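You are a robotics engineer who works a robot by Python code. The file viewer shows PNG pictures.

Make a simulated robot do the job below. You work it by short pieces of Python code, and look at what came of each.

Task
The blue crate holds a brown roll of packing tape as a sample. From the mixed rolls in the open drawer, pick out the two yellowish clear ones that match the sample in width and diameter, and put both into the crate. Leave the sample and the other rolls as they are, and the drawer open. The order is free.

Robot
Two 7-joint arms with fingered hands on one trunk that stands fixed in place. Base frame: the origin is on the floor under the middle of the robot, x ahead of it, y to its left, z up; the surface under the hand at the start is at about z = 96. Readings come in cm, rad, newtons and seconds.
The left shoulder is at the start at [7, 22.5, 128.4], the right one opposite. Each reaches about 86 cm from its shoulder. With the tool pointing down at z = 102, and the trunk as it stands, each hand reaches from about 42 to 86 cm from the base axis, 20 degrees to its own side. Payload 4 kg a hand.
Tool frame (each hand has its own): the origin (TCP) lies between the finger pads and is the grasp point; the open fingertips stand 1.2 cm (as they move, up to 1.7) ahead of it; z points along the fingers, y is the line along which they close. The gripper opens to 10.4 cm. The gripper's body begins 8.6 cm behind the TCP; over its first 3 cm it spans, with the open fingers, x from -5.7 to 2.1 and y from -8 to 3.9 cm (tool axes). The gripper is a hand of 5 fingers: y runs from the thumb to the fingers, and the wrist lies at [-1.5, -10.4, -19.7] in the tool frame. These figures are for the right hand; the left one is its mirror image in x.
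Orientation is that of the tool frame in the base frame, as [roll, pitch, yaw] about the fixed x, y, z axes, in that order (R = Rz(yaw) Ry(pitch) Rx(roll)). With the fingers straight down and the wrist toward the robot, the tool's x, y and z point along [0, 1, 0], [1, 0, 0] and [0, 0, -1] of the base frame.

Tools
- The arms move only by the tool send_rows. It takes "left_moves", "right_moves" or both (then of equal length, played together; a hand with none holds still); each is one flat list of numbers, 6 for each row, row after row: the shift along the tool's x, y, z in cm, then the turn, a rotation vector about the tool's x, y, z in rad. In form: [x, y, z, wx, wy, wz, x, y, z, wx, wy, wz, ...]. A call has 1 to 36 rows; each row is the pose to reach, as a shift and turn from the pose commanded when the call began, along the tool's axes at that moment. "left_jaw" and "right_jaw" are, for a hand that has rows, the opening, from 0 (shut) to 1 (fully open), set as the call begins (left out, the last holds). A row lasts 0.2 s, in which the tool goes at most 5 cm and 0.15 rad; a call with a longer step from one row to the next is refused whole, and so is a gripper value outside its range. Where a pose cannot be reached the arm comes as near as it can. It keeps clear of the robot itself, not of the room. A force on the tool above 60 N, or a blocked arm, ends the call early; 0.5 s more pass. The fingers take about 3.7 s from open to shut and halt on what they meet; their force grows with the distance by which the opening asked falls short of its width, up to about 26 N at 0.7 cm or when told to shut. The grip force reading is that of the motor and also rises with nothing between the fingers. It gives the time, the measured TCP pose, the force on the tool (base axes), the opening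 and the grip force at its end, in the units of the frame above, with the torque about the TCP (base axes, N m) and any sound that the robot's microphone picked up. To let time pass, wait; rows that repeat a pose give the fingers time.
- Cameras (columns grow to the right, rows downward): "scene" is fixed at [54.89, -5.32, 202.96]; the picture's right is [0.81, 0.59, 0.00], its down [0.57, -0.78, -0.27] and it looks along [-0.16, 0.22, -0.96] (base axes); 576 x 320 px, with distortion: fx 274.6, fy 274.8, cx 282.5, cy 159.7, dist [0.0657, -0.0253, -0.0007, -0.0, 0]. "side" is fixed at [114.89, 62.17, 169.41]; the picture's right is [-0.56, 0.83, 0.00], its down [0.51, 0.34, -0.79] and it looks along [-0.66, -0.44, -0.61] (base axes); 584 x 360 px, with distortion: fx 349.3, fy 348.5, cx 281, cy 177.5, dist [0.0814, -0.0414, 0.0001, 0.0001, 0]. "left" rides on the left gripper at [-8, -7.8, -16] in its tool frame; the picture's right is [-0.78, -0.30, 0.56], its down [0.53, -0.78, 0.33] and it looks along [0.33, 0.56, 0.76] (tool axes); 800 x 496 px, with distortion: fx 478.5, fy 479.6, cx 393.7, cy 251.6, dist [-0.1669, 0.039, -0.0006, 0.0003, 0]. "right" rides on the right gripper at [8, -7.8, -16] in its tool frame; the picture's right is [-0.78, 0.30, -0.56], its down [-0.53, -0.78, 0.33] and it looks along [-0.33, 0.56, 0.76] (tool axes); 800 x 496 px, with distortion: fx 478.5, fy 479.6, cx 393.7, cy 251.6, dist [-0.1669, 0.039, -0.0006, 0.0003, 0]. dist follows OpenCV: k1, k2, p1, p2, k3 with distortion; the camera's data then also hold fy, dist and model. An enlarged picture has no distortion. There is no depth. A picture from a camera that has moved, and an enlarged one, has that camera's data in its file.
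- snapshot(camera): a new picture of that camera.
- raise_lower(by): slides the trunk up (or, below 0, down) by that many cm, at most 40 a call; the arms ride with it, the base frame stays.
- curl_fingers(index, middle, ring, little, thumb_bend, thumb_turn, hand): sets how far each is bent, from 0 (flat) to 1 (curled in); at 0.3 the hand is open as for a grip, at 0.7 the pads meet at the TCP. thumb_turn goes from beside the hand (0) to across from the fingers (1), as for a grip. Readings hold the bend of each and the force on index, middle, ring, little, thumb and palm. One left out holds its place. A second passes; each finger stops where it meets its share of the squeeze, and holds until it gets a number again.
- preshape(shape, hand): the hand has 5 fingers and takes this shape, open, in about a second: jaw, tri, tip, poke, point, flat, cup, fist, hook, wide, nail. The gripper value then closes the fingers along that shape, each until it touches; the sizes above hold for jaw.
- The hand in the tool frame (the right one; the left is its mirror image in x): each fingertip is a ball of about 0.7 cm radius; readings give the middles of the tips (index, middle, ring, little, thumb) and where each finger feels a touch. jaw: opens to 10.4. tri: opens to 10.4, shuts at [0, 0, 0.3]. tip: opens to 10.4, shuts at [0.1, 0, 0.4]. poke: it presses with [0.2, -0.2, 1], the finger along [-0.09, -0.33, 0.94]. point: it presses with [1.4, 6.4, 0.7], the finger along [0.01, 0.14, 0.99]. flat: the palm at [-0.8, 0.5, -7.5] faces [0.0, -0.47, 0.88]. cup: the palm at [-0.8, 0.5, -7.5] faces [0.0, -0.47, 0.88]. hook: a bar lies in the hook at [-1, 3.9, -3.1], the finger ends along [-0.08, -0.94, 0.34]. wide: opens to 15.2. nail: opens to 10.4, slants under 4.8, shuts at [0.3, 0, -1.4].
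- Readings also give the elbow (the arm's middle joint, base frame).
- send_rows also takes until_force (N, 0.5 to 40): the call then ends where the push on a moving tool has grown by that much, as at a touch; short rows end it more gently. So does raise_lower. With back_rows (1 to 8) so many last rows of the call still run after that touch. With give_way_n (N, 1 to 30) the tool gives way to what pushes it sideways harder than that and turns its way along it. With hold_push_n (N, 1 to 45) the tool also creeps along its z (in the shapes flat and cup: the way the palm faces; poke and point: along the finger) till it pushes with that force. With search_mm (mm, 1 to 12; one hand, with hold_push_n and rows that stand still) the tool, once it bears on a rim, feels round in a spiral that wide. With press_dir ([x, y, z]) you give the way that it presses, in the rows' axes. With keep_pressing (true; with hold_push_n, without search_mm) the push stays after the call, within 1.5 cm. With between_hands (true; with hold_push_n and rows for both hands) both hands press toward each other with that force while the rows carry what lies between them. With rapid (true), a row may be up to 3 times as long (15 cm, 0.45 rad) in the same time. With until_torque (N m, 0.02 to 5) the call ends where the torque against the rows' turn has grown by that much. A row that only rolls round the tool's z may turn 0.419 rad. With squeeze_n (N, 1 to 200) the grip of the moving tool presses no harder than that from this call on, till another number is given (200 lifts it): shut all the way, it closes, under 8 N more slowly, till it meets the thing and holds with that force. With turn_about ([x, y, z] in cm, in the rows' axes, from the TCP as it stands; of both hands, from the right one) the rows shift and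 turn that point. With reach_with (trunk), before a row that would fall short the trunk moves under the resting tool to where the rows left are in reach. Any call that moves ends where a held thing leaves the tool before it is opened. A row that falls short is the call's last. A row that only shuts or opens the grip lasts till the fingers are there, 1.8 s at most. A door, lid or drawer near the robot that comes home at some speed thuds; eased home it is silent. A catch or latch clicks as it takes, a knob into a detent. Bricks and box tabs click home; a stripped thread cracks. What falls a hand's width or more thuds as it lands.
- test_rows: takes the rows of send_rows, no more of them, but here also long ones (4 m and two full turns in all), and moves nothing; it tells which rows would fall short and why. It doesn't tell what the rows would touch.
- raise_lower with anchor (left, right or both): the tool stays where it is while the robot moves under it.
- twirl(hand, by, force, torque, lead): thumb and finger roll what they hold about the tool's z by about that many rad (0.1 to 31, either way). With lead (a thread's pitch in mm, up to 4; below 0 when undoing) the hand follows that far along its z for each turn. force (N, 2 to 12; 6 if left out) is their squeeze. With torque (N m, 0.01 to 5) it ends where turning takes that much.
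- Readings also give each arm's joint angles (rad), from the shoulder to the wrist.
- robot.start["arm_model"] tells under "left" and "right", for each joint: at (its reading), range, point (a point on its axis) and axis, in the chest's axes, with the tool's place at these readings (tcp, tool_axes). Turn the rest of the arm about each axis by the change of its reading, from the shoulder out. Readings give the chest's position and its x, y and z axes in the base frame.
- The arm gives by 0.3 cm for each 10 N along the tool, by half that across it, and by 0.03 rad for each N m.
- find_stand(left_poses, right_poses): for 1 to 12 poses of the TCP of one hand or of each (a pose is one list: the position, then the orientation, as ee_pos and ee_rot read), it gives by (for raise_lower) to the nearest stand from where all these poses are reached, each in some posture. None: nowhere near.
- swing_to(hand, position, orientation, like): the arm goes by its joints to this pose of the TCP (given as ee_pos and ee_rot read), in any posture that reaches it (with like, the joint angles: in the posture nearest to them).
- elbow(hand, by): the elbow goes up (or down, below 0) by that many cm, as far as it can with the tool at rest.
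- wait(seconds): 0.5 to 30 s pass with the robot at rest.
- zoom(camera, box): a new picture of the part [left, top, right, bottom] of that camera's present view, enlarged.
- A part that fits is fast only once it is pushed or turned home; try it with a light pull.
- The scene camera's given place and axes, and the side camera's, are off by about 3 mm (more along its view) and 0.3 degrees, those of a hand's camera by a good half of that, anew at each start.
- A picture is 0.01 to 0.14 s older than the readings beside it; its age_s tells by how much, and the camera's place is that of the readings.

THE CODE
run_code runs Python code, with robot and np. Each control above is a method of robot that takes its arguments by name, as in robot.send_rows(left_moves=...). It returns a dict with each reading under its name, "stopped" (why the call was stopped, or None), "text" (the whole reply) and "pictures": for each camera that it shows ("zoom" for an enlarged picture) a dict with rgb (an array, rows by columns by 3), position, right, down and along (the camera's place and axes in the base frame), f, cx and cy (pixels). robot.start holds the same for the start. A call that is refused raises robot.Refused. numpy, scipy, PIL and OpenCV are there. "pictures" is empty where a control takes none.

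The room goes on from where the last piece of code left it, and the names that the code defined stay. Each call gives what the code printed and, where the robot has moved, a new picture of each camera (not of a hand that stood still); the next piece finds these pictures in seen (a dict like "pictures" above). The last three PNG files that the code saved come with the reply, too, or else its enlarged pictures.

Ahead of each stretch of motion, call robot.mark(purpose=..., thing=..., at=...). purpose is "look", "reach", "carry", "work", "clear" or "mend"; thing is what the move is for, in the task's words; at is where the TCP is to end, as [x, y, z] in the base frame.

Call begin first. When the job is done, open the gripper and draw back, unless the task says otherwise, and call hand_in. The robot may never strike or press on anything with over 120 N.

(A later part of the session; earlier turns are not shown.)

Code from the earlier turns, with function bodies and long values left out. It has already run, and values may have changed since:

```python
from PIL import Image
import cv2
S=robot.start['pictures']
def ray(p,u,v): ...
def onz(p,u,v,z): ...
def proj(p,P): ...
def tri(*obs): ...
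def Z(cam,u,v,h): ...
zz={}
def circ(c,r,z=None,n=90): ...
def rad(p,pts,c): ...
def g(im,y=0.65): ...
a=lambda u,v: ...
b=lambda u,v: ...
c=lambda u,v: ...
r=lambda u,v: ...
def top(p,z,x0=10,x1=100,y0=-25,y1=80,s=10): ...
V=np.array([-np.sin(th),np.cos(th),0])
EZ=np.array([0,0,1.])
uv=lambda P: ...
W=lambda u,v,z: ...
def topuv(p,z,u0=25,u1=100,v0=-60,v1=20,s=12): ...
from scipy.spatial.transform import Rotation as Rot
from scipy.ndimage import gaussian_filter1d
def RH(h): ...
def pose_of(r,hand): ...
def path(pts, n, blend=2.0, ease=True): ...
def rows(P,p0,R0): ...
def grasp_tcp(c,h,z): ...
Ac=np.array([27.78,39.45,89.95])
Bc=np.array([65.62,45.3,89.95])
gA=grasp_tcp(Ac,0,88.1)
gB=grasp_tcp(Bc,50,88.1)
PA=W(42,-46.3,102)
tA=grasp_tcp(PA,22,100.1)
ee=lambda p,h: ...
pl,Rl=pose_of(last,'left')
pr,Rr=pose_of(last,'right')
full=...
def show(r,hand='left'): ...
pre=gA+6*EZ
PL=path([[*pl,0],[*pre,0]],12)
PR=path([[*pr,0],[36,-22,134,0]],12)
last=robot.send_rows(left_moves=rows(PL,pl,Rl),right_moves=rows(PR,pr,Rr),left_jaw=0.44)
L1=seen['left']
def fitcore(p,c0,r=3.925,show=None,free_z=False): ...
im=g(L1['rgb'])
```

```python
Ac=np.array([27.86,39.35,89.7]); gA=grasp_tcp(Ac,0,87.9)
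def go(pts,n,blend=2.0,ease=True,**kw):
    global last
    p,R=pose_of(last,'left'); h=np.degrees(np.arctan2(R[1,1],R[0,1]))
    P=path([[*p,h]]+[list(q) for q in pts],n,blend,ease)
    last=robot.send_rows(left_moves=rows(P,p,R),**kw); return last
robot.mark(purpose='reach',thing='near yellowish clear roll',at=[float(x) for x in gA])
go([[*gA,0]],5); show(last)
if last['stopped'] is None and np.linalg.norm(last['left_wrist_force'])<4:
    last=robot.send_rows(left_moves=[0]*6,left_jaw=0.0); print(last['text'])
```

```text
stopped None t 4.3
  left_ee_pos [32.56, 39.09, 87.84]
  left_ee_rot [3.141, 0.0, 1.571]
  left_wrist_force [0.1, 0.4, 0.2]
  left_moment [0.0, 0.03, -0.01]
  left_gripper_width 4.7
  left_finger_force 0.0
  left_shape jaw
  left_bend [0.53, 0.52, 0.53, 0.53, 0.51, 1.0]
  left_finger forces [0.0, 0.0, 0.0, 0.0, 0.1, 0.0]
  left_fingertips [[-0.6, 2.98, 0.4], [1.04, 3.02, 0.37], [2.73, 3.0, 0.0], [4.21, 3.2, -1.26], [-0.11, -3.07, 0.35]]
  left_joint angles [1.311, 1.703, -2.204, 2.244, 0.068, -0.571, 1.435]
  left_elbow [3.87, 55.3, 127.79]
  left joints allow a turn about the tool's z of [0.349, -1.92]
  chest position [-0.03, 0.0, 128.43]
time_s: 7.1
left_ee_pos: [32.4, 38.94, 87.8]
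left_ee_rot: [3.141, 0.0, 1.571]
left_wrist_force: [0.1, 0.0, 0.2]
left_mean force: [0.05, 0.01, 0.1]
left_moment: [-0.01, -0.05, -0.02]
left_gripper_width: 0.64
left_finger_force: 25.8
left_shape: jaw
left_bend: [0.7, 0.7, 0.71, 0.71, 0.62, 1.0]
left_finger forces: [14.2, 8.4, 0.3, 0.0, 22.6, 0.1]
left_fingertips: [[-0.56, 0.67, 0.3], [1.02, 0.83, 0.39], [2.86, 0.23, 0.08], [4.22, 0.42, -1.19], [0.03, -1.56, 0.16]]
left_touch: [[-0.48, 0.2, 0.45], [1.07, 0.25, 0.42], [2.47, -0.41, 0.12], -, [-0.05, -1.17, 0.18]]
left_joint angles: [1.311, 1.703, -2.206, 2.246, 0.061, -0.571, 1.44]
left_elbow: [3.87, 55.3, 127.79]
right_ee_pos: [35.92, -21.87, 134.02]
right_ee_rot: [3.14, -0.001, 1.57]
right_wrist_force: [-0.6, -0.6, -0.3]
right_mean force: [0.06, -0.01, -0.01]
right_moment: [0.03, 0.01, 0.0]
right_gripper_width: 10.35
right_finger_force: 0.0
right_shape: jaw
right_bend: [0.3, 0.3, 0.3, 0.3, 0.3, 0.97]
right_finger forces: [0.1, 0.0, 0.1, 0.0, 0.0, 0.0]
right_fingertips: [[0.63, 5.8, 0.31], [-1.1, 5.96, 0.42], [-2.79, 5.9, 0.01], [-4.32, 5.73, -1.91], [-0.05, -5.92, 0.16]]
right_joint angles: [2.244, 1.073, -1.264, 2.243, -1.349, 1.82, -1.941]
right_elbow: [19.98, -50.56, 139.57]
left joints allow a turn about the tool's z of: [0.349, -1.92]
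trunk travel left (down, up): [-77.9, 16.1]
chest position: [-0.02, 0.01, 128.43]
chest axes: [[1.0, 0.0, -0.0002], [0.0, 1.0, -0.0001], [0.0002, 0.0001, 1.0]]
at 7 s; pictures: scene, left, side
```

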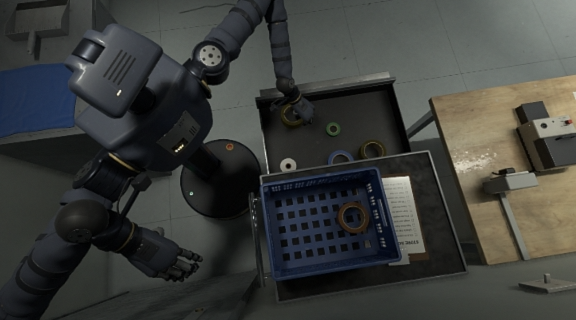

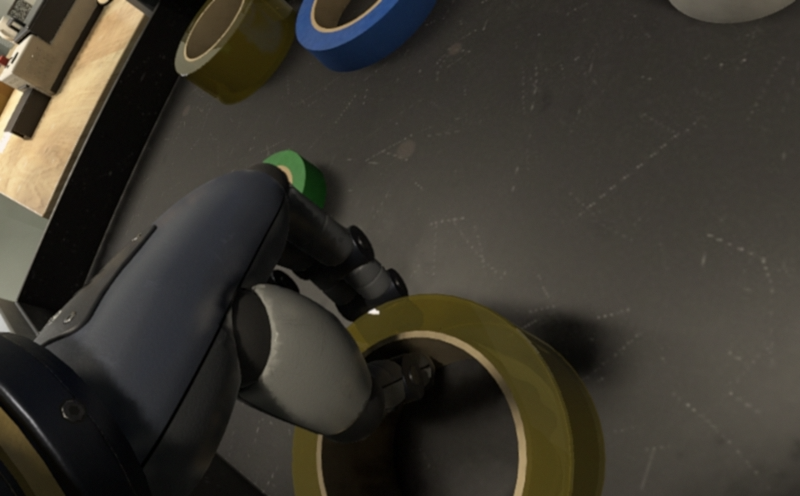

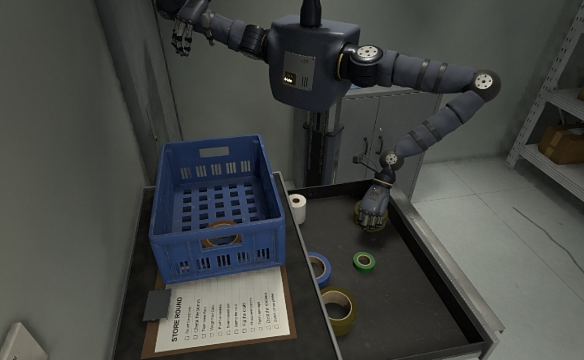

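```python
G0=seen['left']; G0r=last
p,R=pose_of(last,'left'); up=p+11*EZ-0.8*V
robot.mark(purpose='carry',thing='near yellowish clear roll',at=[float(x) for x in tA])
go([[*up,1]],6); show(last)
z=robot.zoom(camera='side',box=[340,150,420,230])['pictures']['zoom']
Image.fromarray(np.hstack([g(G0['rgb']),g(last['pictures']['left']['rgb'])])).save('a.png')
Image.fromarray(g(z['rgb'])).save('b.png')
```

```text
stopped None t 8.8
  left_ee_pos [32.89, 38.65, 98.89]
  left_ee_rot [-3.141, 0.002, 1.59]
  left_wrist_force [0.4, 0.8, -2.0]
  left_moment [0.01, -0.07, 0.01]
  left_gripper_width 0.51
  left_finger_force 26.0
  left_shape jaw
  left_bend [0.7, 0.7, 0.71, 0.72, 0.62, 1.0]
  left_finger forces [14.0, 8.7, 0.0, 0.0, 22.7, 0.0]
  left_fingertips [[-0.62, 0.6, 0.41], [0.93, 0.75, 0.37], [2.66, 0.12, 0.1], [4.17, 0.31, -1.22], [-0.1, -1.69, 0.33]]
  left_touch [[-0.63, 0.2, 0.38], [0.81, 0.36, 0.38], None, None, [-0.12, -1.18, 0.16]]
  left_joint angles [1.23, 1.922, -1.747, 2.463, 0.677, -0.702, 0.967]
  left_elbow [-2.1, 53.95, 131.32]
  left joints allow a turn about the tool's z of [0.349, -0.175]
  chest position [-0.01, 0.02, 128.43]
Traceback (most recent call last):
  File "code12", line 6, in <module>
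    Image.fromarray(np.hstack([g(G0['rgb']),g(last['pictures']['left']['rgb'])])).save('a.png')
                                              ~~~~~~~~~~~~~~~~^^^^^^^^
KeyError: 'left'
at 9 s; pictures: scene, left, side, 034_zoom.png
```

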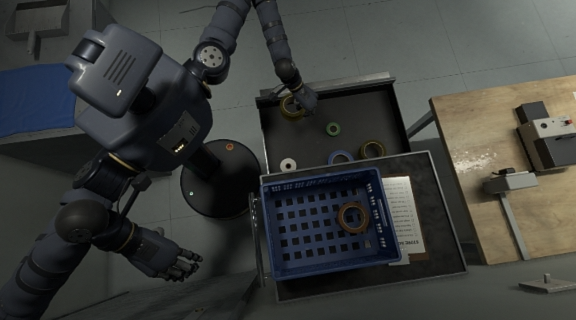

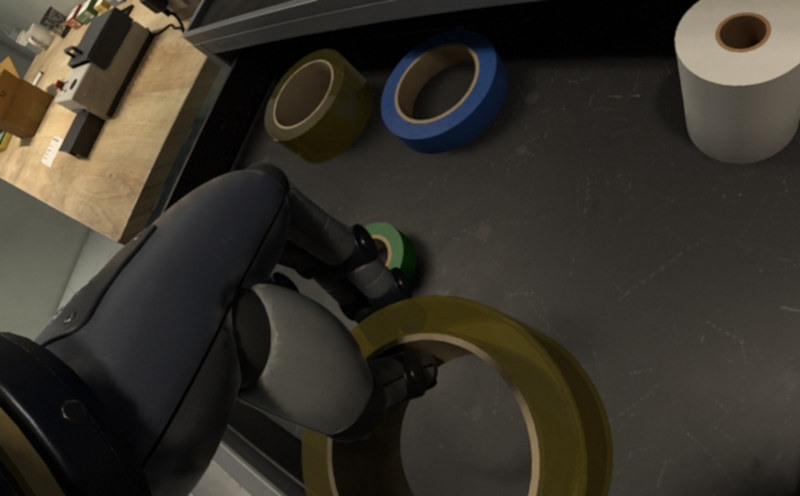

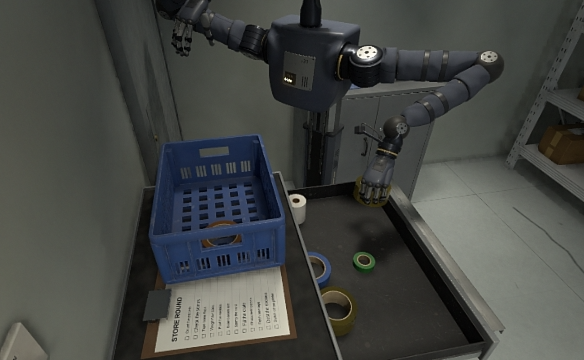

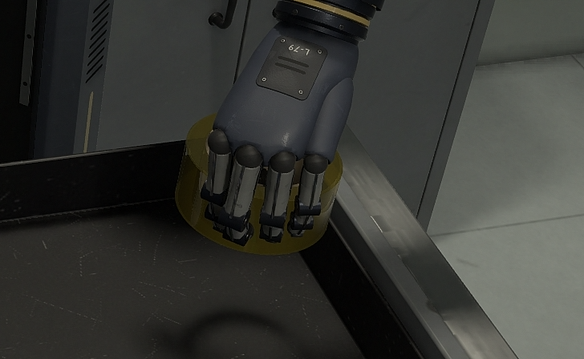

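```python
G1=seen['left']
from scipy.optimize import least_squares
def rollpts(x,p,R,r,dz,n=120):
    # x: top-centre in tool frame(3), tilt about tool x,y
    Q=Rot.from_rotvec([x[3],x[4],0]).as_matrix(); t=np.linspace(0,2*np.pi,n)
    L=np.c_[r*np.cos(t),r*np.sin(t),np.full(n,dz)]@Q.T+x[:3]
    return L@R.T+p
def overlay(pic,x,p,R):
    im=g(pic['rgb'],.55)
    for r_,dz in ((5.35,0),(5.35,4.8),(3.8,0),(3.8,4.8)):
        for q in proj(pic,rollpts(x,p,R,r_,dz,60)): cv2.circle(im,(int(round(q[0])),int(round(q[1]))),1,(255,0,0) if dz==0 else (0,255,255),-1)
    return im
def fitroll(obs,p,R):
    def res(x):
        o=[]
        for pic,r_,dz,pts in obs:
            C=proj(pic,rollpts(x,p,R,r_,dz,1500))
            for q in pts:
                i=np.argmin(np.linalg.norm(C[:-1]-q,axis=1)); t=C[i+1]-C[i]; t/=np.linalg.norm(t); d=np.array(q)-C[i]; o.append(t[0]*d[1]-t[1]*d[0])
        return o
    s=least_squares(res,[.25,-5,-1.7,0.01,0.01],diff_step=1e-3); return s.x,np.abs(s.fun).max()
p,R=pose_of(last,'left')
x,e=fitroll([(G1,3.9,0,[(440,337),(480,353),(520,398),(535,455),(329,450),(331,485),(405,341)]),(G1,5.35,0,[(440,296),(303,460),(380,312)]),(G1,5.35,4.8,[(611,450),(595,390)]),(G1,3.8,4.8,[(401,440),(455,358),(415,490)]),(z,5.35,4.8,[(265,255),(310,246),(215,243)])],p,R)
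print(x,np.degrees(x[3:]),e)
zsn=robot.zoom(camera='scene',box=[265,75,335,135])['pictures']['zoom']
Image.fromarray(overlay(G1,x,p,R)).save('a.png');Image.fromarray(np.hstack([overlay(z,x,p,R)[:320],overlay(zsn,x,p,R)])).save('b.png')
P=path([[*p,1],[41,36,121,6],[*(tA+21.5*EZ),22],[*(tA+18.5*EZ),22]],18,blend=4)
print(np.c_[P,uv(P[:,:3])])
print(robot.test_rows(left_moves=rows(P,p,R))['text'])
```

```text
[-0.15 -4.72 -1.57 -0.07 -0.02] [-4.19 -0.91] 2.7773228450808087
[[ 33.4   38.48 100.28   1.31  50.81   3.91 100.28]
 [ 34.49  38.13 103.24   1.98  51.33   2.89 103.24]
 [ 35.94  37.65 107.2    2.88  52.03   1.53 107.2 ]
 [ 37.39  37.18 111.16   3.78  52.73   0.17 111.16]
 [ 38.89  36.62 115.09   4.7   53.41  -1.28 115.09]
 [ 40.7   35.48 118.73   5.82  53.89  -3.36 118.73]
 [ 43.12  32.71 120.68   7.32  53.67  -7.03 120.68]
 [ 45.56  29.27 121.08   8.83  52.98 -11.2  121.08]
 [ 47.95  25.76 121.16  10.32  52.22 -15.37 121.16]
 [ 50.33  22.25 121.22  11.8   51.44 -19.54 121.22]
 [ 52.71  18.74 121.27  13.28  50.67 -23.71 121.27]
 [ 55.1   15.23 121.33  14.76  49.9  -27.89 121.33]
 [ 57.48  11.72 121.38  16.24  49.13 -32.06 121.38]
 [ 59.86   8.21 121.44  17.72  48.35 -36.23 121.44]
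 [ 62.24   4.7  121.46  19.2   47.58 -40.4  121.46]
 [ 64.61   1.2  121.12  20.67  46.81 -44.55 121.12]
 [ 66.19  -1.12 119.7   21.65  46.3  -47.31 119.7 ]
 [ 66.75  -1.94 118.6   22.    46.12 -48.29 118.6 ]]
every row is in reach
left fingertips at the last pose, as now bent (base frame): [[67.6, -2.6, 118.0], [67.1, -1.1, 118.0], [65.9, 0.3, 118.4], [65.5, 1.7, 119.7], [65.3, -3.0, 118.1]]
at 9 s; pictures: scene, side, a.png, b.png
```

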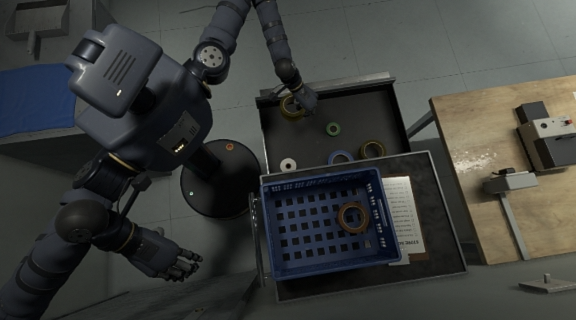

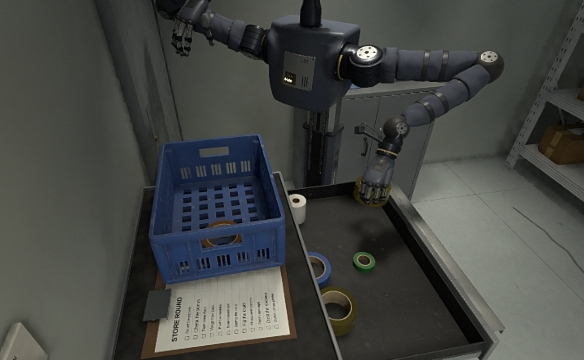

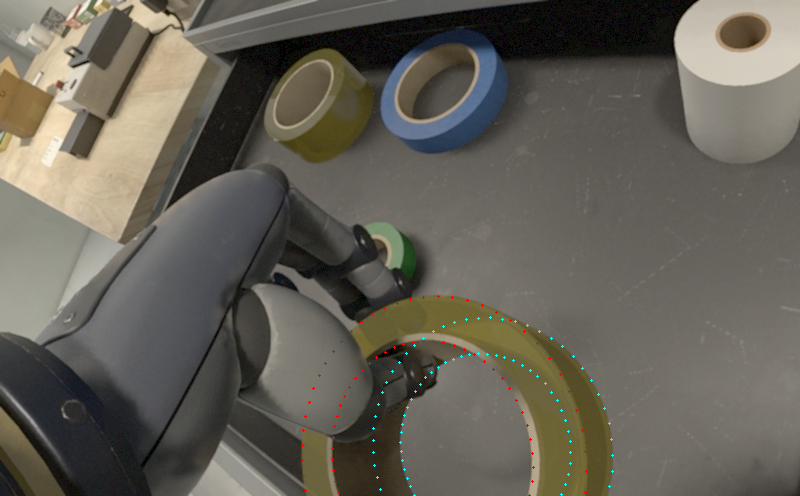

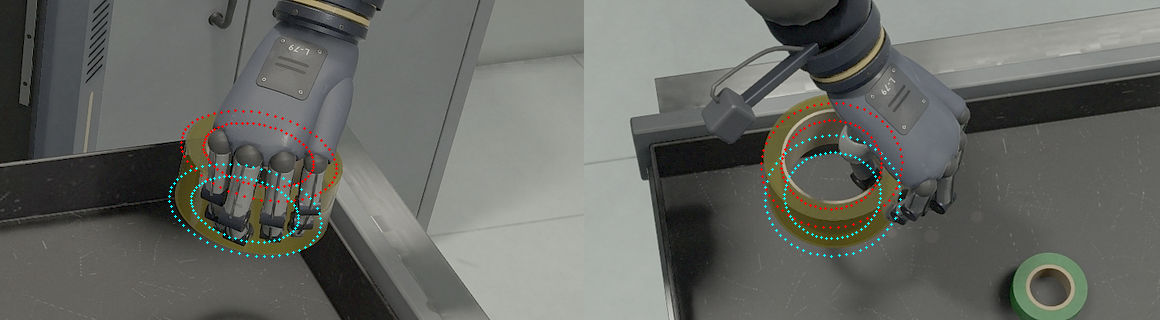

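```python
xA=x.copy()
R22=RH(22); tA=PA-R22@np.array([0,-4.65,0]); tA[2]=100.3
robot.mark(purpose='carry',thing='near yellowish clear roll',at=[float(v) for v in tA])
go([[41,36,121,6],[*(tA+21*EZ),22],[*(tA+16.5*EZ),22]],18,blend=4); show(last)
print(tA)
```

```text
stopped None t 12.8
  left_ee_pos [66.73, -1.96, 116.43]
  left_ee_rot [-3.139, -0.003, 1.954]
  left_wrist_force [-0.4, 0.4, -1.9]
  left_moment [0.04, -0.11, -0.02]
  left_gripper_width 0.37
  left_finger_force 25.7
  left_shape jaw
  left_bend [0.7, 0.7, 0.71, 0.72, 0.62, 1.0]
  left_finger forces [15.1, 6.4, 0.2, 0.0, 22.8, 0.1]
  left_fingertips [[-0.94, 0.59, 0.38], [1.3, 0.6, 0.22], [2.66, 0.12, 0.1], [4.17, 0.31, -1.22], [-0.09, -1.69, 0.22]]
  left_touch [[-0.89, 0.23, 0.36], [1.04, 0.21, 0.51], None, None, [-0.26, -1.2, 0.15]]
  left_joint angles [1.621, 0.016, -1.374, 1.08, 0.88, -1.658, 1.349]
  left_elbow [39.99, 20.93, 130.32]
  left joints allow a turn about the tool's z of [1.92, -0.698]
  chest position [0.09, -0.05, 128.3]
[ 66.73  -1.68 100.3 ]
at 13 s; pictures: scene, left, side
```

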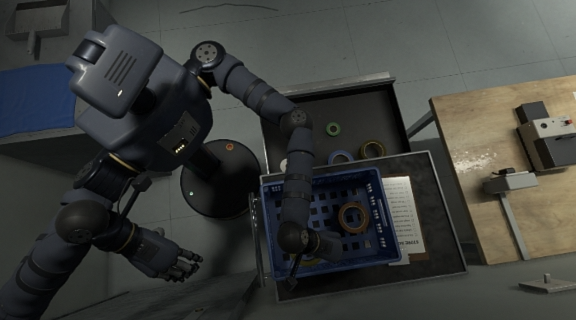

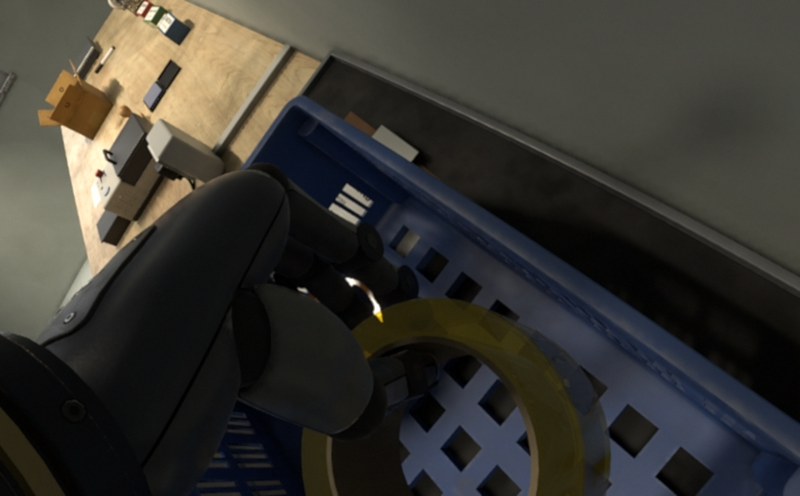

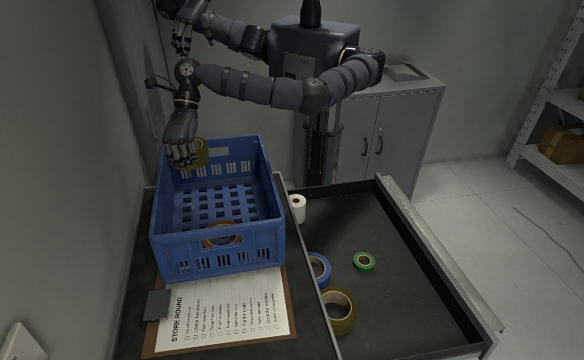

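```python
G2=seen['left']; p,R=pose_of(last,'left')
im=overlay(G2,xA,p,R)
def rect(u0,u1,v0,v1,z,n=60):
    t=np.linspace(0,1,n)[:,None]; C=[W(u0,v0,z),W(u1,v0,z),W(u1,v1,z),W(u0,v1,z)]
    return np.vstack([C[i]*(1-t)+C[(i+1)%4]*t for i in range(4)])
def dots(im,pic,P,col):
    P=P[((P-pic['position'])@pic['along'])/np.linalg.norm(P-pic['position'],axis=1)>.6]
    for q in proj(pic,P): cv2.circle(im,(int(round(q[0])),int(round(q[1]))),1,col,-1)
dots(im,G2,rect(30.5,69.4,-54.2,-25.8,112.9),(0,255,0)); dots(im,G2,rect(30.5,69.4,-54.2,-25.8,97.2),(255,255,0))
Image.fromarray(im).resize((1600,992)).save('a.png')
print(uv(p+R@xA[:3]),uv(p+R@[-2.4,4.7,-5]),uv(p+R@[-2.4,-11,-13]),uv(G2['position']))
```

```text
[ 41.68 -46.61 118.01] [ 49.51 -52.34 121.41] [ 35.04 -46.31 129.45] [ 35.74 -52.77 132.47]
at 13 s; pictures: a.png
```

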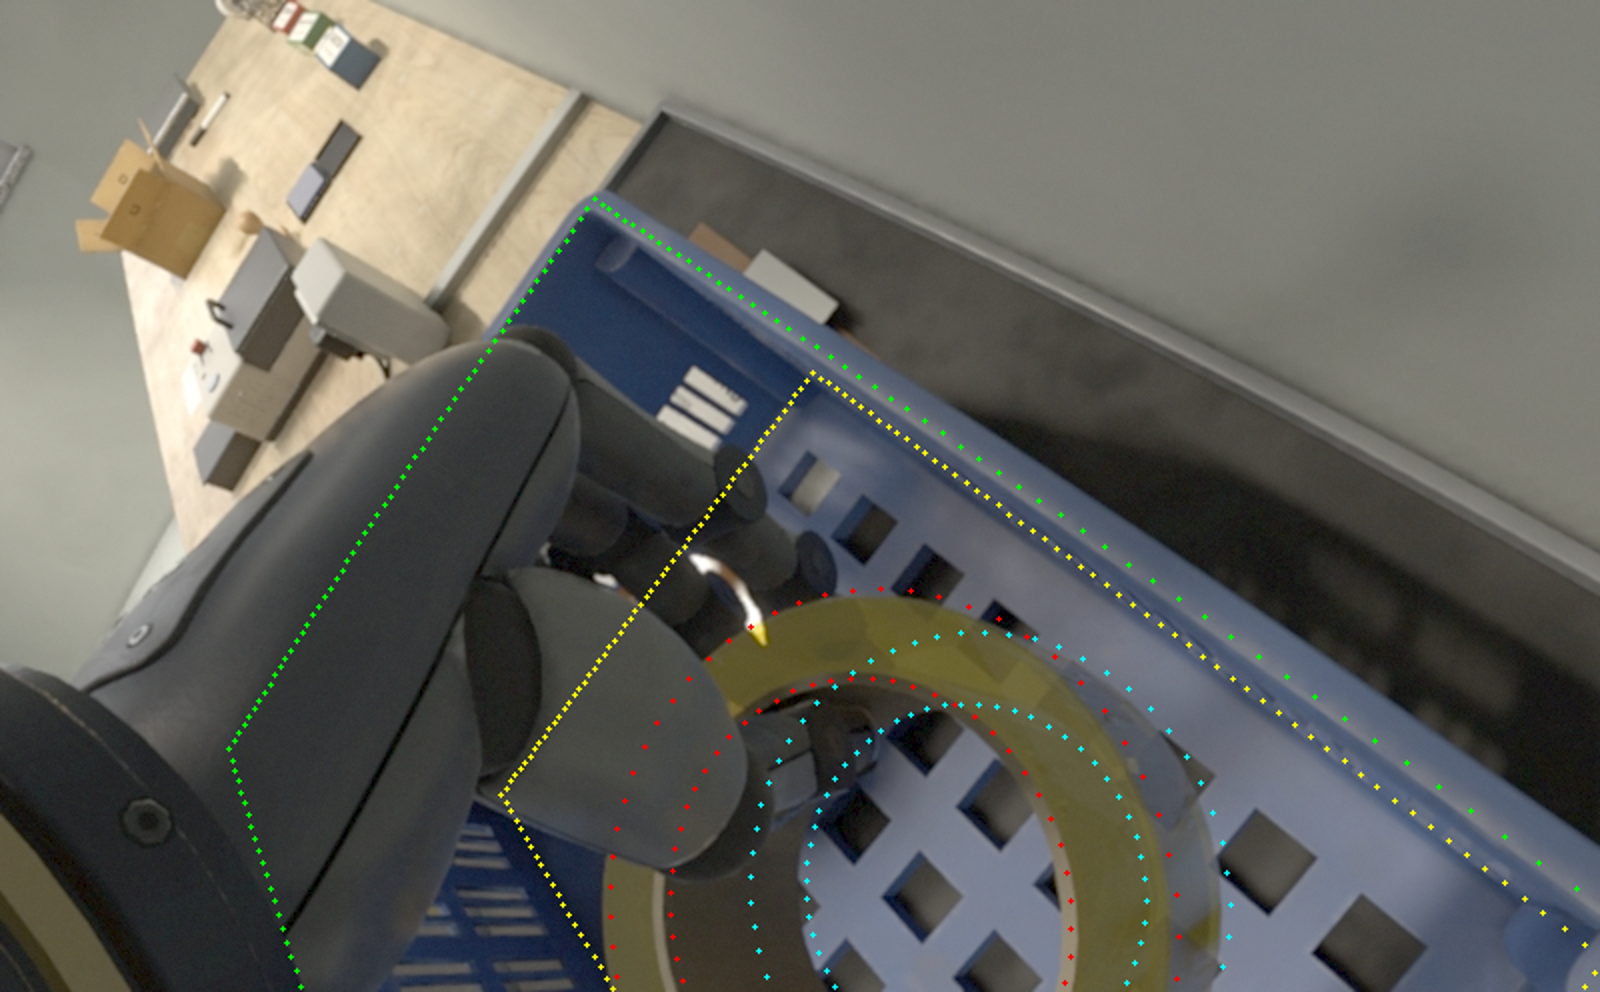

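```python
tA2=tA+0.2*V
go([[*tA2[:2],102.2,22]],7); show(last)
if last['stopped'] is None and np.linalg.norm(np.array(last['left_wrist_force'])-[0,0,-2])<3:
    go([[*tA2[:2],99.8,22]],8,ease=False,until_force=4); show(last); print(last['text'][:300])
```

```text
stopped None t 14.9
  left_ee_pos [66.73, -1.58, 102.34]
  left_ee_rot [3.138, 0.004, 1.954]
  left_wrist_force [-0.1, -0.5, -1.2]
  left_moment [0.04, -0.1, 0.01]
  left_gripper_width 0.43
  left_finger_force 25.6
  left_shape jaw
  left_bend [0.7, 0.7, 0.71, 0.72, 0.62, 1.0]
  left_finger forces [14.0, 11.6, 0.2, 0.0, 22.6, 0.0]
  left_fingertips [[-0.83, 0.55, 0.39], [1.03, 0.7, 0.4], [2.66, 0.12, 0.1], [4.17, 0.31, -1.22], [-0.09, -1.69, 0.22]]
  left_touch [[-0.71, 0.19, 0.42], [0.77, 0.31, 0.42], None, None, [-0.39, -1.21, 0.17]]
  left_joint angles [1.407, 0.047, -1.506, 1.115, 0.754, -1.477, 1.487]
  left_elbow [39.71, 22.2, 123.08]
  left joints allow a turn about the tool's z of [1.92, -0.698]
  chest position [0.07, -0.04, 128.38]
stopped None t 16.8
  left_ee_pos [66.56, -1.55, 100.08]
  left_ee_rot [-3.137, -0.005, 1.954]
  left_wrist_force [-0.4, 0.1, -0.9]
  left_moment [0.02, -0.05, -0.03]
  left_gripper_width 0.42
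  left_finger_force 25.6
  left_shape jaw
  left_bend [0.7, 0.7, 0.71, 0.72, 0.62, 1.0]
  left_finger forces [13.4, 11.5, 0.5, 0.1, 22.5, 0.0]
  left_fingertips [[-0.83, 0.55, 0.39], [1.03, 0.7, 0.4], [2.79, -0.01, 0.09], [4.17, 0.31, -1.22], [-0.14, -1.55, 0.33]]
  left_touch [[-0.8, 0.12, 0.34], [0.84, 0.31, 0.4], [2.53, -0.5, 0.14], None, [-0.31, -1.23, 0.15]]
  left_joint angles [1.37, 0.042, -1.518, 1.096, 0.731, -1.45, 1.492]
  left_elbow [39.27, 21.89, 121.78]
  left joints allow a turn about the tool's z of [1.92, -0.698]
  chest position [0.06, -0.04, 128.38]
time_s: 16.8
left_ee_pos: [66.56, -1.55, 100.08]
left_ee_rot: [-3.137, -0.005, 1.954]
left_wrist_force: [-0.4, 0.1, -0.9]
left_moment: [0.02, -0.05, -0.03]
left_gripper_width: 0.42
left_finger_force: 25.6
left_shape: jaw
left_bend: [0.7, 0.7, 0.71, 0.72, 0.62, 1.0]
left_finger forces: [13.4, 11.5, 0
at 17 s; pictures: scene, left, side
```

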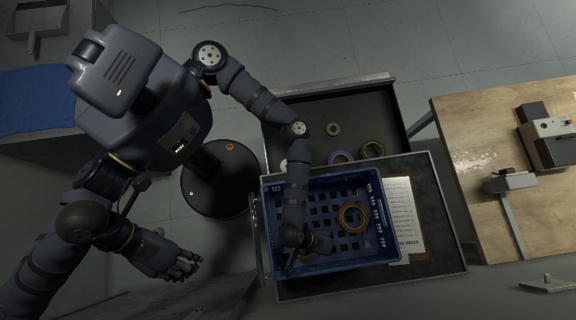

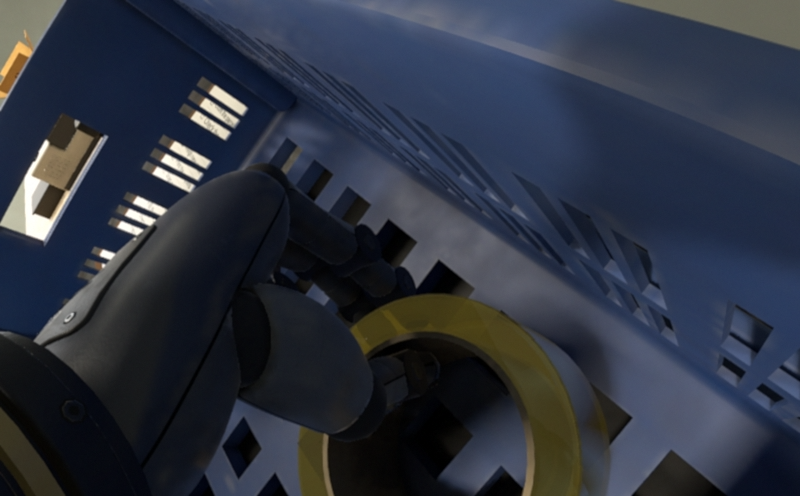

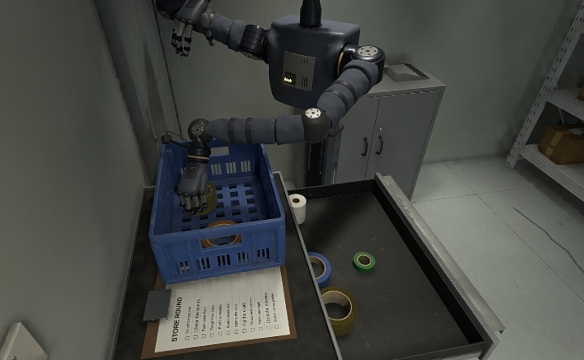

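```python
p,R=pose_of(last,'left')
robot.mark(purpose='clear',thing='near yellowish clear roll',at=[float(p[0]),float(p[1]),118.0])
last=robot.send_rows(left_moves=[0]*6,left_jaw=0.40); show(last)
Bc=np.array([65.78,45.26,89.68]); gB=grasp_tcp(Bc,50,87.85)+0.15*RH(50)[:,0]+0.1*RH(50)[:,1]
print('gB',gB,uv(gB),uv(Bc))
# cart edge
print([uv(onz(G1,u_,v_,96.5)) for u_,v_ in ((186,36),(250,22),(330,5))],[uv(onz(S['left'],u_/2,v_/2,96.5)) for u_,v_ in ((900,322),(1200,345),(1500,376))])
p,R=pose_of(last,'left')
wp=[[p[0],p[1],119.5,22],[*W(76,-17,118.5),45],[*(gB+1.0*V+20*EZ),50],[*(gB+0.2*V+7*EZ),50]]
P=path([[*p,22]]+wp,23,blend=3)
print(np.c_[P,uv(P[:,:3])])
print(robot.test_rows(left_moves=rows(P,p,R))['text'])
```

```text
stopped None t 18.3
  left_ee_pos [66.58, -1.57, 99.96]
  left_ee_rot [-3.135, -0.004, 1.954]
  left_wrist_force [0.8, 0.3, 0.3]
  left_mean force [0.02, 0.04, -0.22]
  left_moment [0.0, 0.01, -0.01]
  left_gripper_width 4.03
  left_finger_force 0.1
  left_shape jaw
  left_bend [0.54, 0.54, 0.54, 0.54, 0.55, 1.0]
  left_finger forces [0.0, 0.0, 0.0, 0.1, 0.0, 0.0]
  left_fingertips [[-0.56, 2.83, 0.38], [1.11, 2.79, 0.38], [2.72, 2.85, -0.01], [4.21, 3.0, -1.16], [-0.03, -2.87, 0.32]]
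  left_joint angles [1.368, 0.042, -1.518, 1.096, 0.731, -1.45, 1.492]
  left_elbow [39.48, 21.87, 121.89]
  left joints allow a turn about the tool's z of [1.92, -0.698]
  chest position [0.04, -0.05, 128.38]
gB [68.86 48.77 87.85] [ 83.26 -13.69  87.85] [ 78.6  -14.03  89.68]
[array([ 96.75, -18.59,  96.5 ]), array([ 81.97, -17.97,  96.5 ]), array([ 69.98, -17.66,  96.5 ])] [array([ 81.44, -18.56,  96.5 ]), array([ 59.15, -18.75,  96.5 ]), array([ 42.41, -18.79,  96.5 ])]
[[ 66.58  -1.57 101.38  22.    46.26 -47.91 101.38]
 [ 66.58  -1.57 104.42  22.    46.26 -47.91 104.42]
 [ 66.58  -1.57 108.48  22.    46.26 -47.91 108.48]
 [ 66.58  -1.56 112.54  22.01  46.27 -47.9  112.54]
 [ 66.58  -1.25 116.58  22.17  46.49 -47.68 116.58]
 [ 66.54   1.53 119.15  23.66  48.41 -45.67 119.15]
 [ 66.49   5.58 119.32  25.83  51.22 -42.76 119.32]
 [ 66.43   9.63 119.24  28.01  54.03 -39.83 119.24]
 [ 66.38  13.69 119.14  30.18  56.85 -36.91 119.14]
 [ 66.33  17.75 119.05  32.36  59.66 -33.98 119.05]
 [ 66.27  21.81 118.95  34.54  62.47 -31.06 118.95]
 [ 66.22  25.86 118.86  36.71  65.28 -28.14 118.86]
 [ 66.16  29.92 118.77  38.89  68.1  -25.21 118.77]
 [ 66.11  33.98 118.67  41.06  70.91 -22.29 118.67]
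 [ 66.09  38.03 118.41  43.25  73.74 -19.4  118.41]
 [ 66.32  41.79 117.02  45.34  76.55 -16.88 117.02]
 [ 66.89  44.6  114.17  47.01  78.93 -15.28 114.17]
 [ 67.51  47.   110.95  48.48  81.06 -14.01 110.95]
 [ 68.04  48.78 107.37  49.6   82.69 -13.12 107.37]
 [ 68.34  49.23 103.36  49.97  83.22 -13.   103.36]
 [ 68.52  49.11  99.31  50.    83.26 -13.22  99.31]
 [ 68.66  48.98  96.27  50.    83.26 -13.41  96.27]
 [ 68.72  48.92  94.85  50.    83.26 -13.49  94.85]]
every row is in reach
left fingertips at the last pose, as now bent (base frame): [[71.0, 50.7, 94.5], [69.7, 51.8, 94.5], [68.4, 53.0, 94.9], [67.3, 54.0, 96.0], [66.8, 46.7, 94.5]]
at 18 s; pictures: scene, left, side
```

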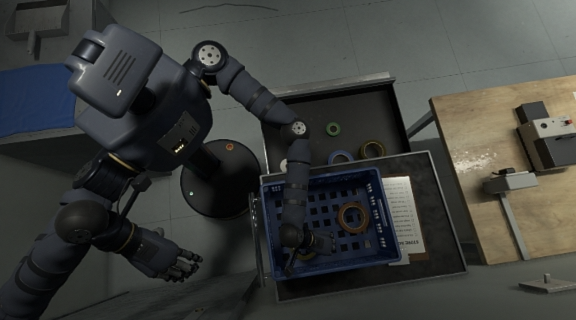

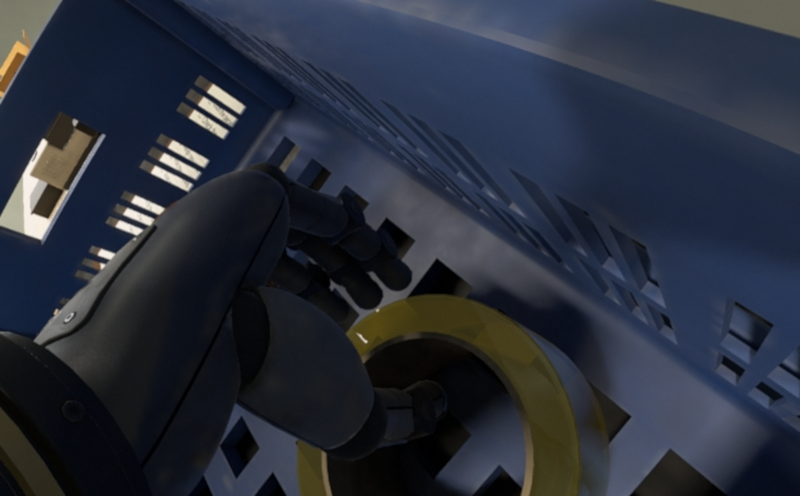

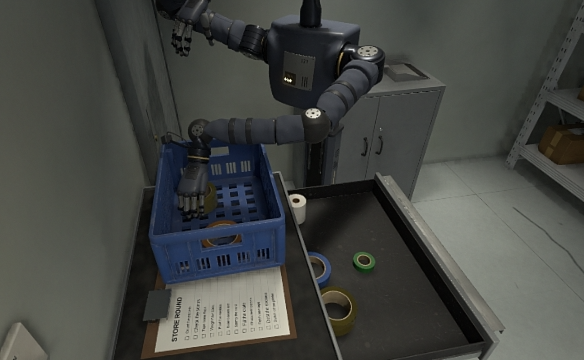

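```python
G3=seen['left']
robot.mark(purpose='reach',thing='far yellowish clear roll',at=[float(v) for v in gB])
go(wp,23,blend=3); show(last)
```

```text
stopped None t 23.2
  left_ee_pos [68.82, 48.91, 94.79]
  left_ee_rot [3.133, 0.0, 2.441]
  left_wrist_force [-0.2, -0.1, -0.8]
  left_moment [-0.01, 0.03, -0.04]
  left_gripper_width 4.06
  left_finger_force 0.1
  left_shape jaw
  left_bend [0.54, 0.54, 0.54, 0.54, 0.54, 1.0]
  left_finger forces [0.0, 0.1, 0.0, 0.0, 0.0, 0.0]
  left_fingertips [[-0.56, 2.83, 0.38], [1.11, 2.79, 0.38], [2.72, 2.85, -0.01], [4.21, 3.0, -1.16], [-0.03, -2.87, 0.32]]
  left_joint angles [1.239, 0.791, -1.403, 0.949, 0.796, -1.089, 1.241]
  left_elbow [30.38, 44.53, 120.65]
  left joints allow a turn about the tool's z of [1.222, -0.698]
  chest position [0.05, -0.02, 128.41]
at 23 s; pictures: scene, left, side
```

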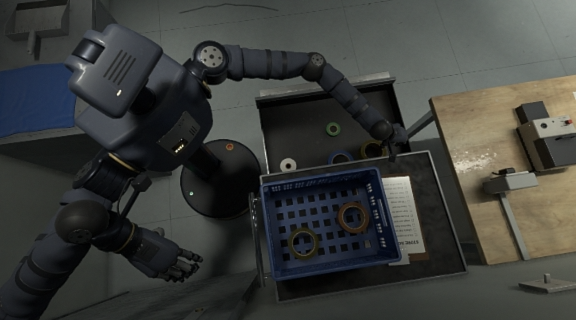

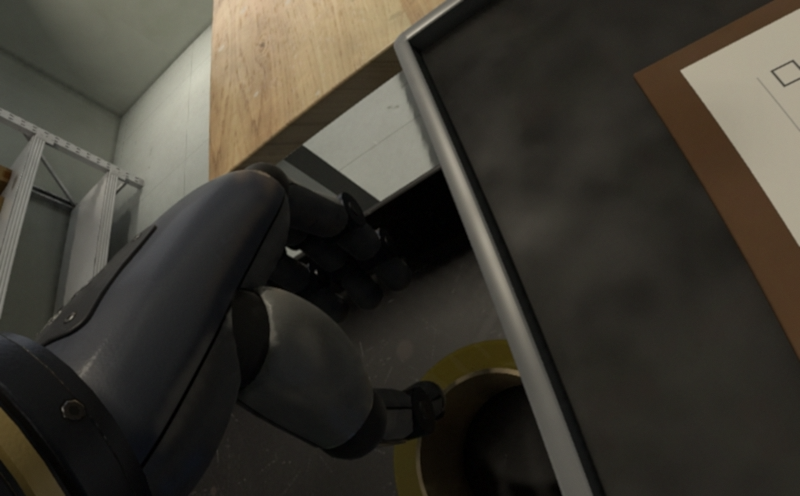

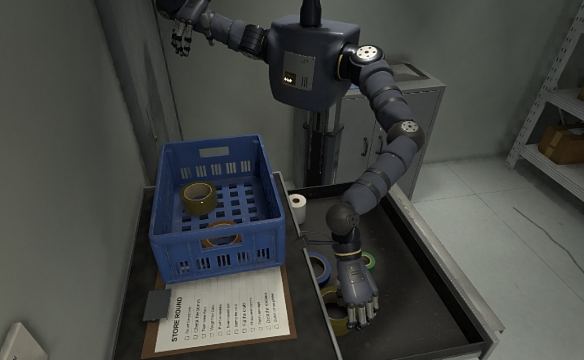

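```python
G4=seen['left']; p,R=pose_of(last,'left')
print(fitcore(G4,Bc,r=3.9))
print([uv(onz(G4,u_,v_,96.2)) for u_,v_ in ((396,45),(444,168),(505,338),(561,494))])
im=g(G4['rgb'],.5)
for r_,dz in ((5.35,0),(3.8,0),(3.8,-4.8)): dots(im,G4,circ(Bc,r_,Bc[2]+dz),(255,0,0) if dz==0 else (0,255,255))
Image.fromarray(im).resize((1600,992),Image.BICUBIC).save('a.png')
za=robot.zoom(camera='scene',box=[275,195,385,275])['pictures']['zoom']
zb=robot.zoom(camera='side',box=[165,170,245,230])['pictures']['zoom']
for pic in (za,zb,G3):
    try:
        f=fitcore(pic,W(41.8,-46.1,102.0),r=3.9); print(f,uv(np.r_[f[0][:2],102]))
    except Exception as ex: print(ex)
zc=robot.zoom(camera='side',box=[290,210,410,350])['pictures']['zoom']
Image.fromarray(np.hstack([g(za['rgb']),g(zc['rgb'])[39:]])).save('b.png')
```

```text
(array([65.44, 45.4 ,  3.92]), 20, np.float64(0.008086898136064669))
[array([ 97.34, -18.08,  96.2 ]), array([ 88.55, -18.05,  96.2 ]), array([ 81.08, -17.97,  96.2 ]), array([ 76.12, -18.  ,  96.2 ])]
(array([62.21, -2.97,  3.94]), 120, np.float64(0.006168159661480432)) [ 42.17 -45.83 102.  ]
(array([62.15, -2.9 ,  3.88]), 120, np.float64(0.022428709770725197)) [ 42.17 -45.74 102.  ]
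(array([62.24, -3.22,  3.89]), 16, np.float64(0.005079719987422182)) [ 42.01 -46.03 102.  ]
at 23 s; pictures: a.png, b.png
```

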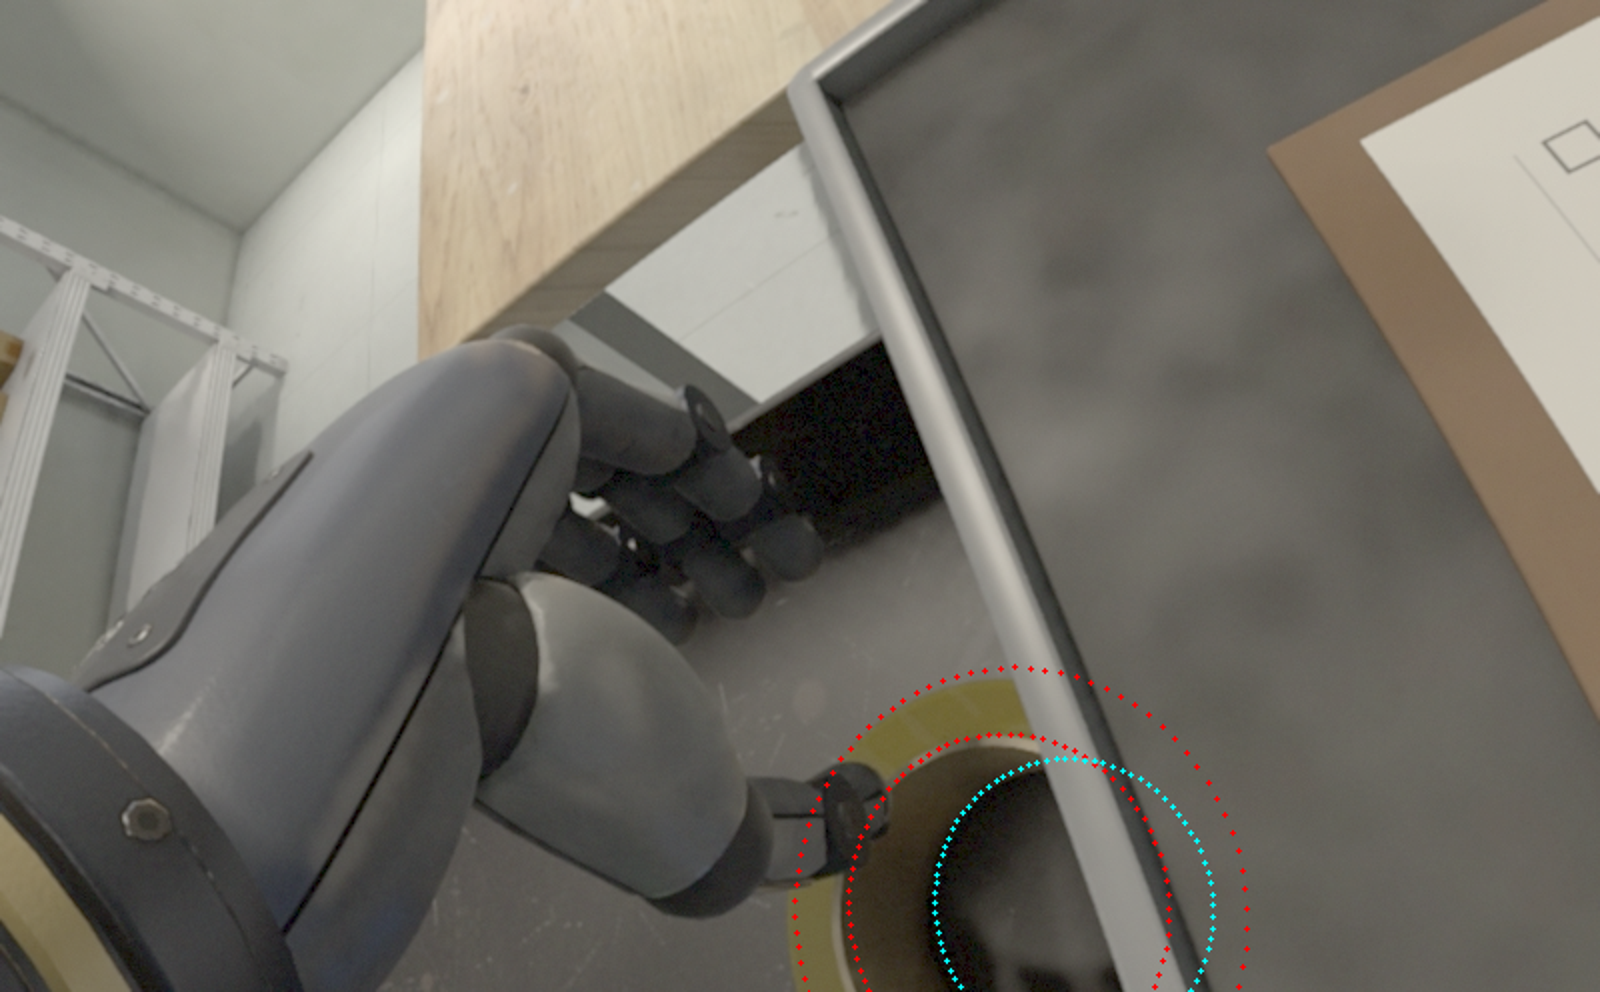

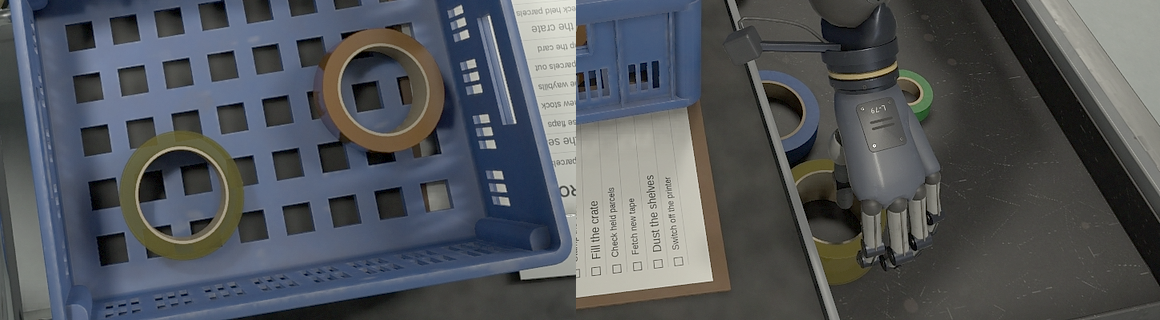

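```python
Bc=np.array([65.5,45.4,89.68]); gB=Bc-RH(50)@np.array([0.15,-4.62,0]); gB[2]=87.8
robot.mark(purpose='reach',thing='far yellowish clear roll',at=[float(v) for v in gB])
go([[*gB,50]],5); show(last)
if last['stopped'] is None and np.linalg.norm(last['left_wrist_force'])<4 and np.linalg.norm(np.array(last['left_ee_pos'])-gB)<0.6:
    last=robot.send_rows(left_moves=[0]*6,left_jaw=0.0); show(last)
```

```text
stopped None t 24.5
  left_ee_pos [68.4, 48.89, 87.82]
  left_ee_rot [-3.141, 0.001, 2.441]
  left_wrist_force [-0.2, 0.1, 0.0]
  left_moment [-0.02, -0.02, 0.01]
  left_gripper_width 4.06
  left_finger_force 0.1
  left_shape jaw
  left_bend [0.54, 0.54, 0.54, 0.54, 0.54, 1.0]
  left_finger forces [0.0, 0.0, 0.1, 0.0, 0.0, 0.0]
  left_fingertips [[-0.56, 2.83, 0.38], [1.11, 2.79, 0.38], [2.72, 2.85, -0.01], [4.21, 3.0, -1.16], [-0.03, -2.87, 0.32]]
  left_joint angles [1.131, 0.702, -1.393, 0.787, 0.766, -0.955, 1.253]
  left_elbow [31.13, 42.29, 117.33]
  left joints allow a turn about the tool's z of [0.698, -0.524]
  chest position [0.03, -0.01, 128.41]
stopped None t 26.6
  left_ee_pos [68.43, 48.87, 87.83]
  left_ee_rot [3.14, 0.001, 2.441]
  left_wrist_force [0.4, 0.9, -0.2]
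  left_mean force [0.18, -0.11, 0.06]
  left_moment [0.04, -0.02, -0.01]
  left_gripper_width 0.49
  left_finger_force 25.8
  left_shape jaw
  left_bend [0.69, 0.7, 0.71, 0.71, 0.63, 1.0]
  left_finger forces [13.6, 6.7, 2.3, 0.1, 23.1, 0.0]
  left_fingertips [[-0.87, 0.77, 0.33], [1.19, 0.73, 0.31], [2.77, 0.36, 0.17], [4.31, 0.4, -1.17], [-0.01, -1.51, 0.3]]
  left_touch [[-0.68, 0.41, 0.35], [1.07, 0.15, 0.28], [2.51, -0.06, 0.13], None, [0.17, -1.07, 0.3]]
  left_joint angles [1.131, 0.702, -1.395, 0.789, 0.764, -0.955, 1.255]
  left_elbow [31.3, 42.13, 117.3]
  left joints allow a turn about the tool's z of [0.698, -0.524]
  chest position [0.05, -0.02, 128.41]
at 27 s; pictures: scene, left, side
```

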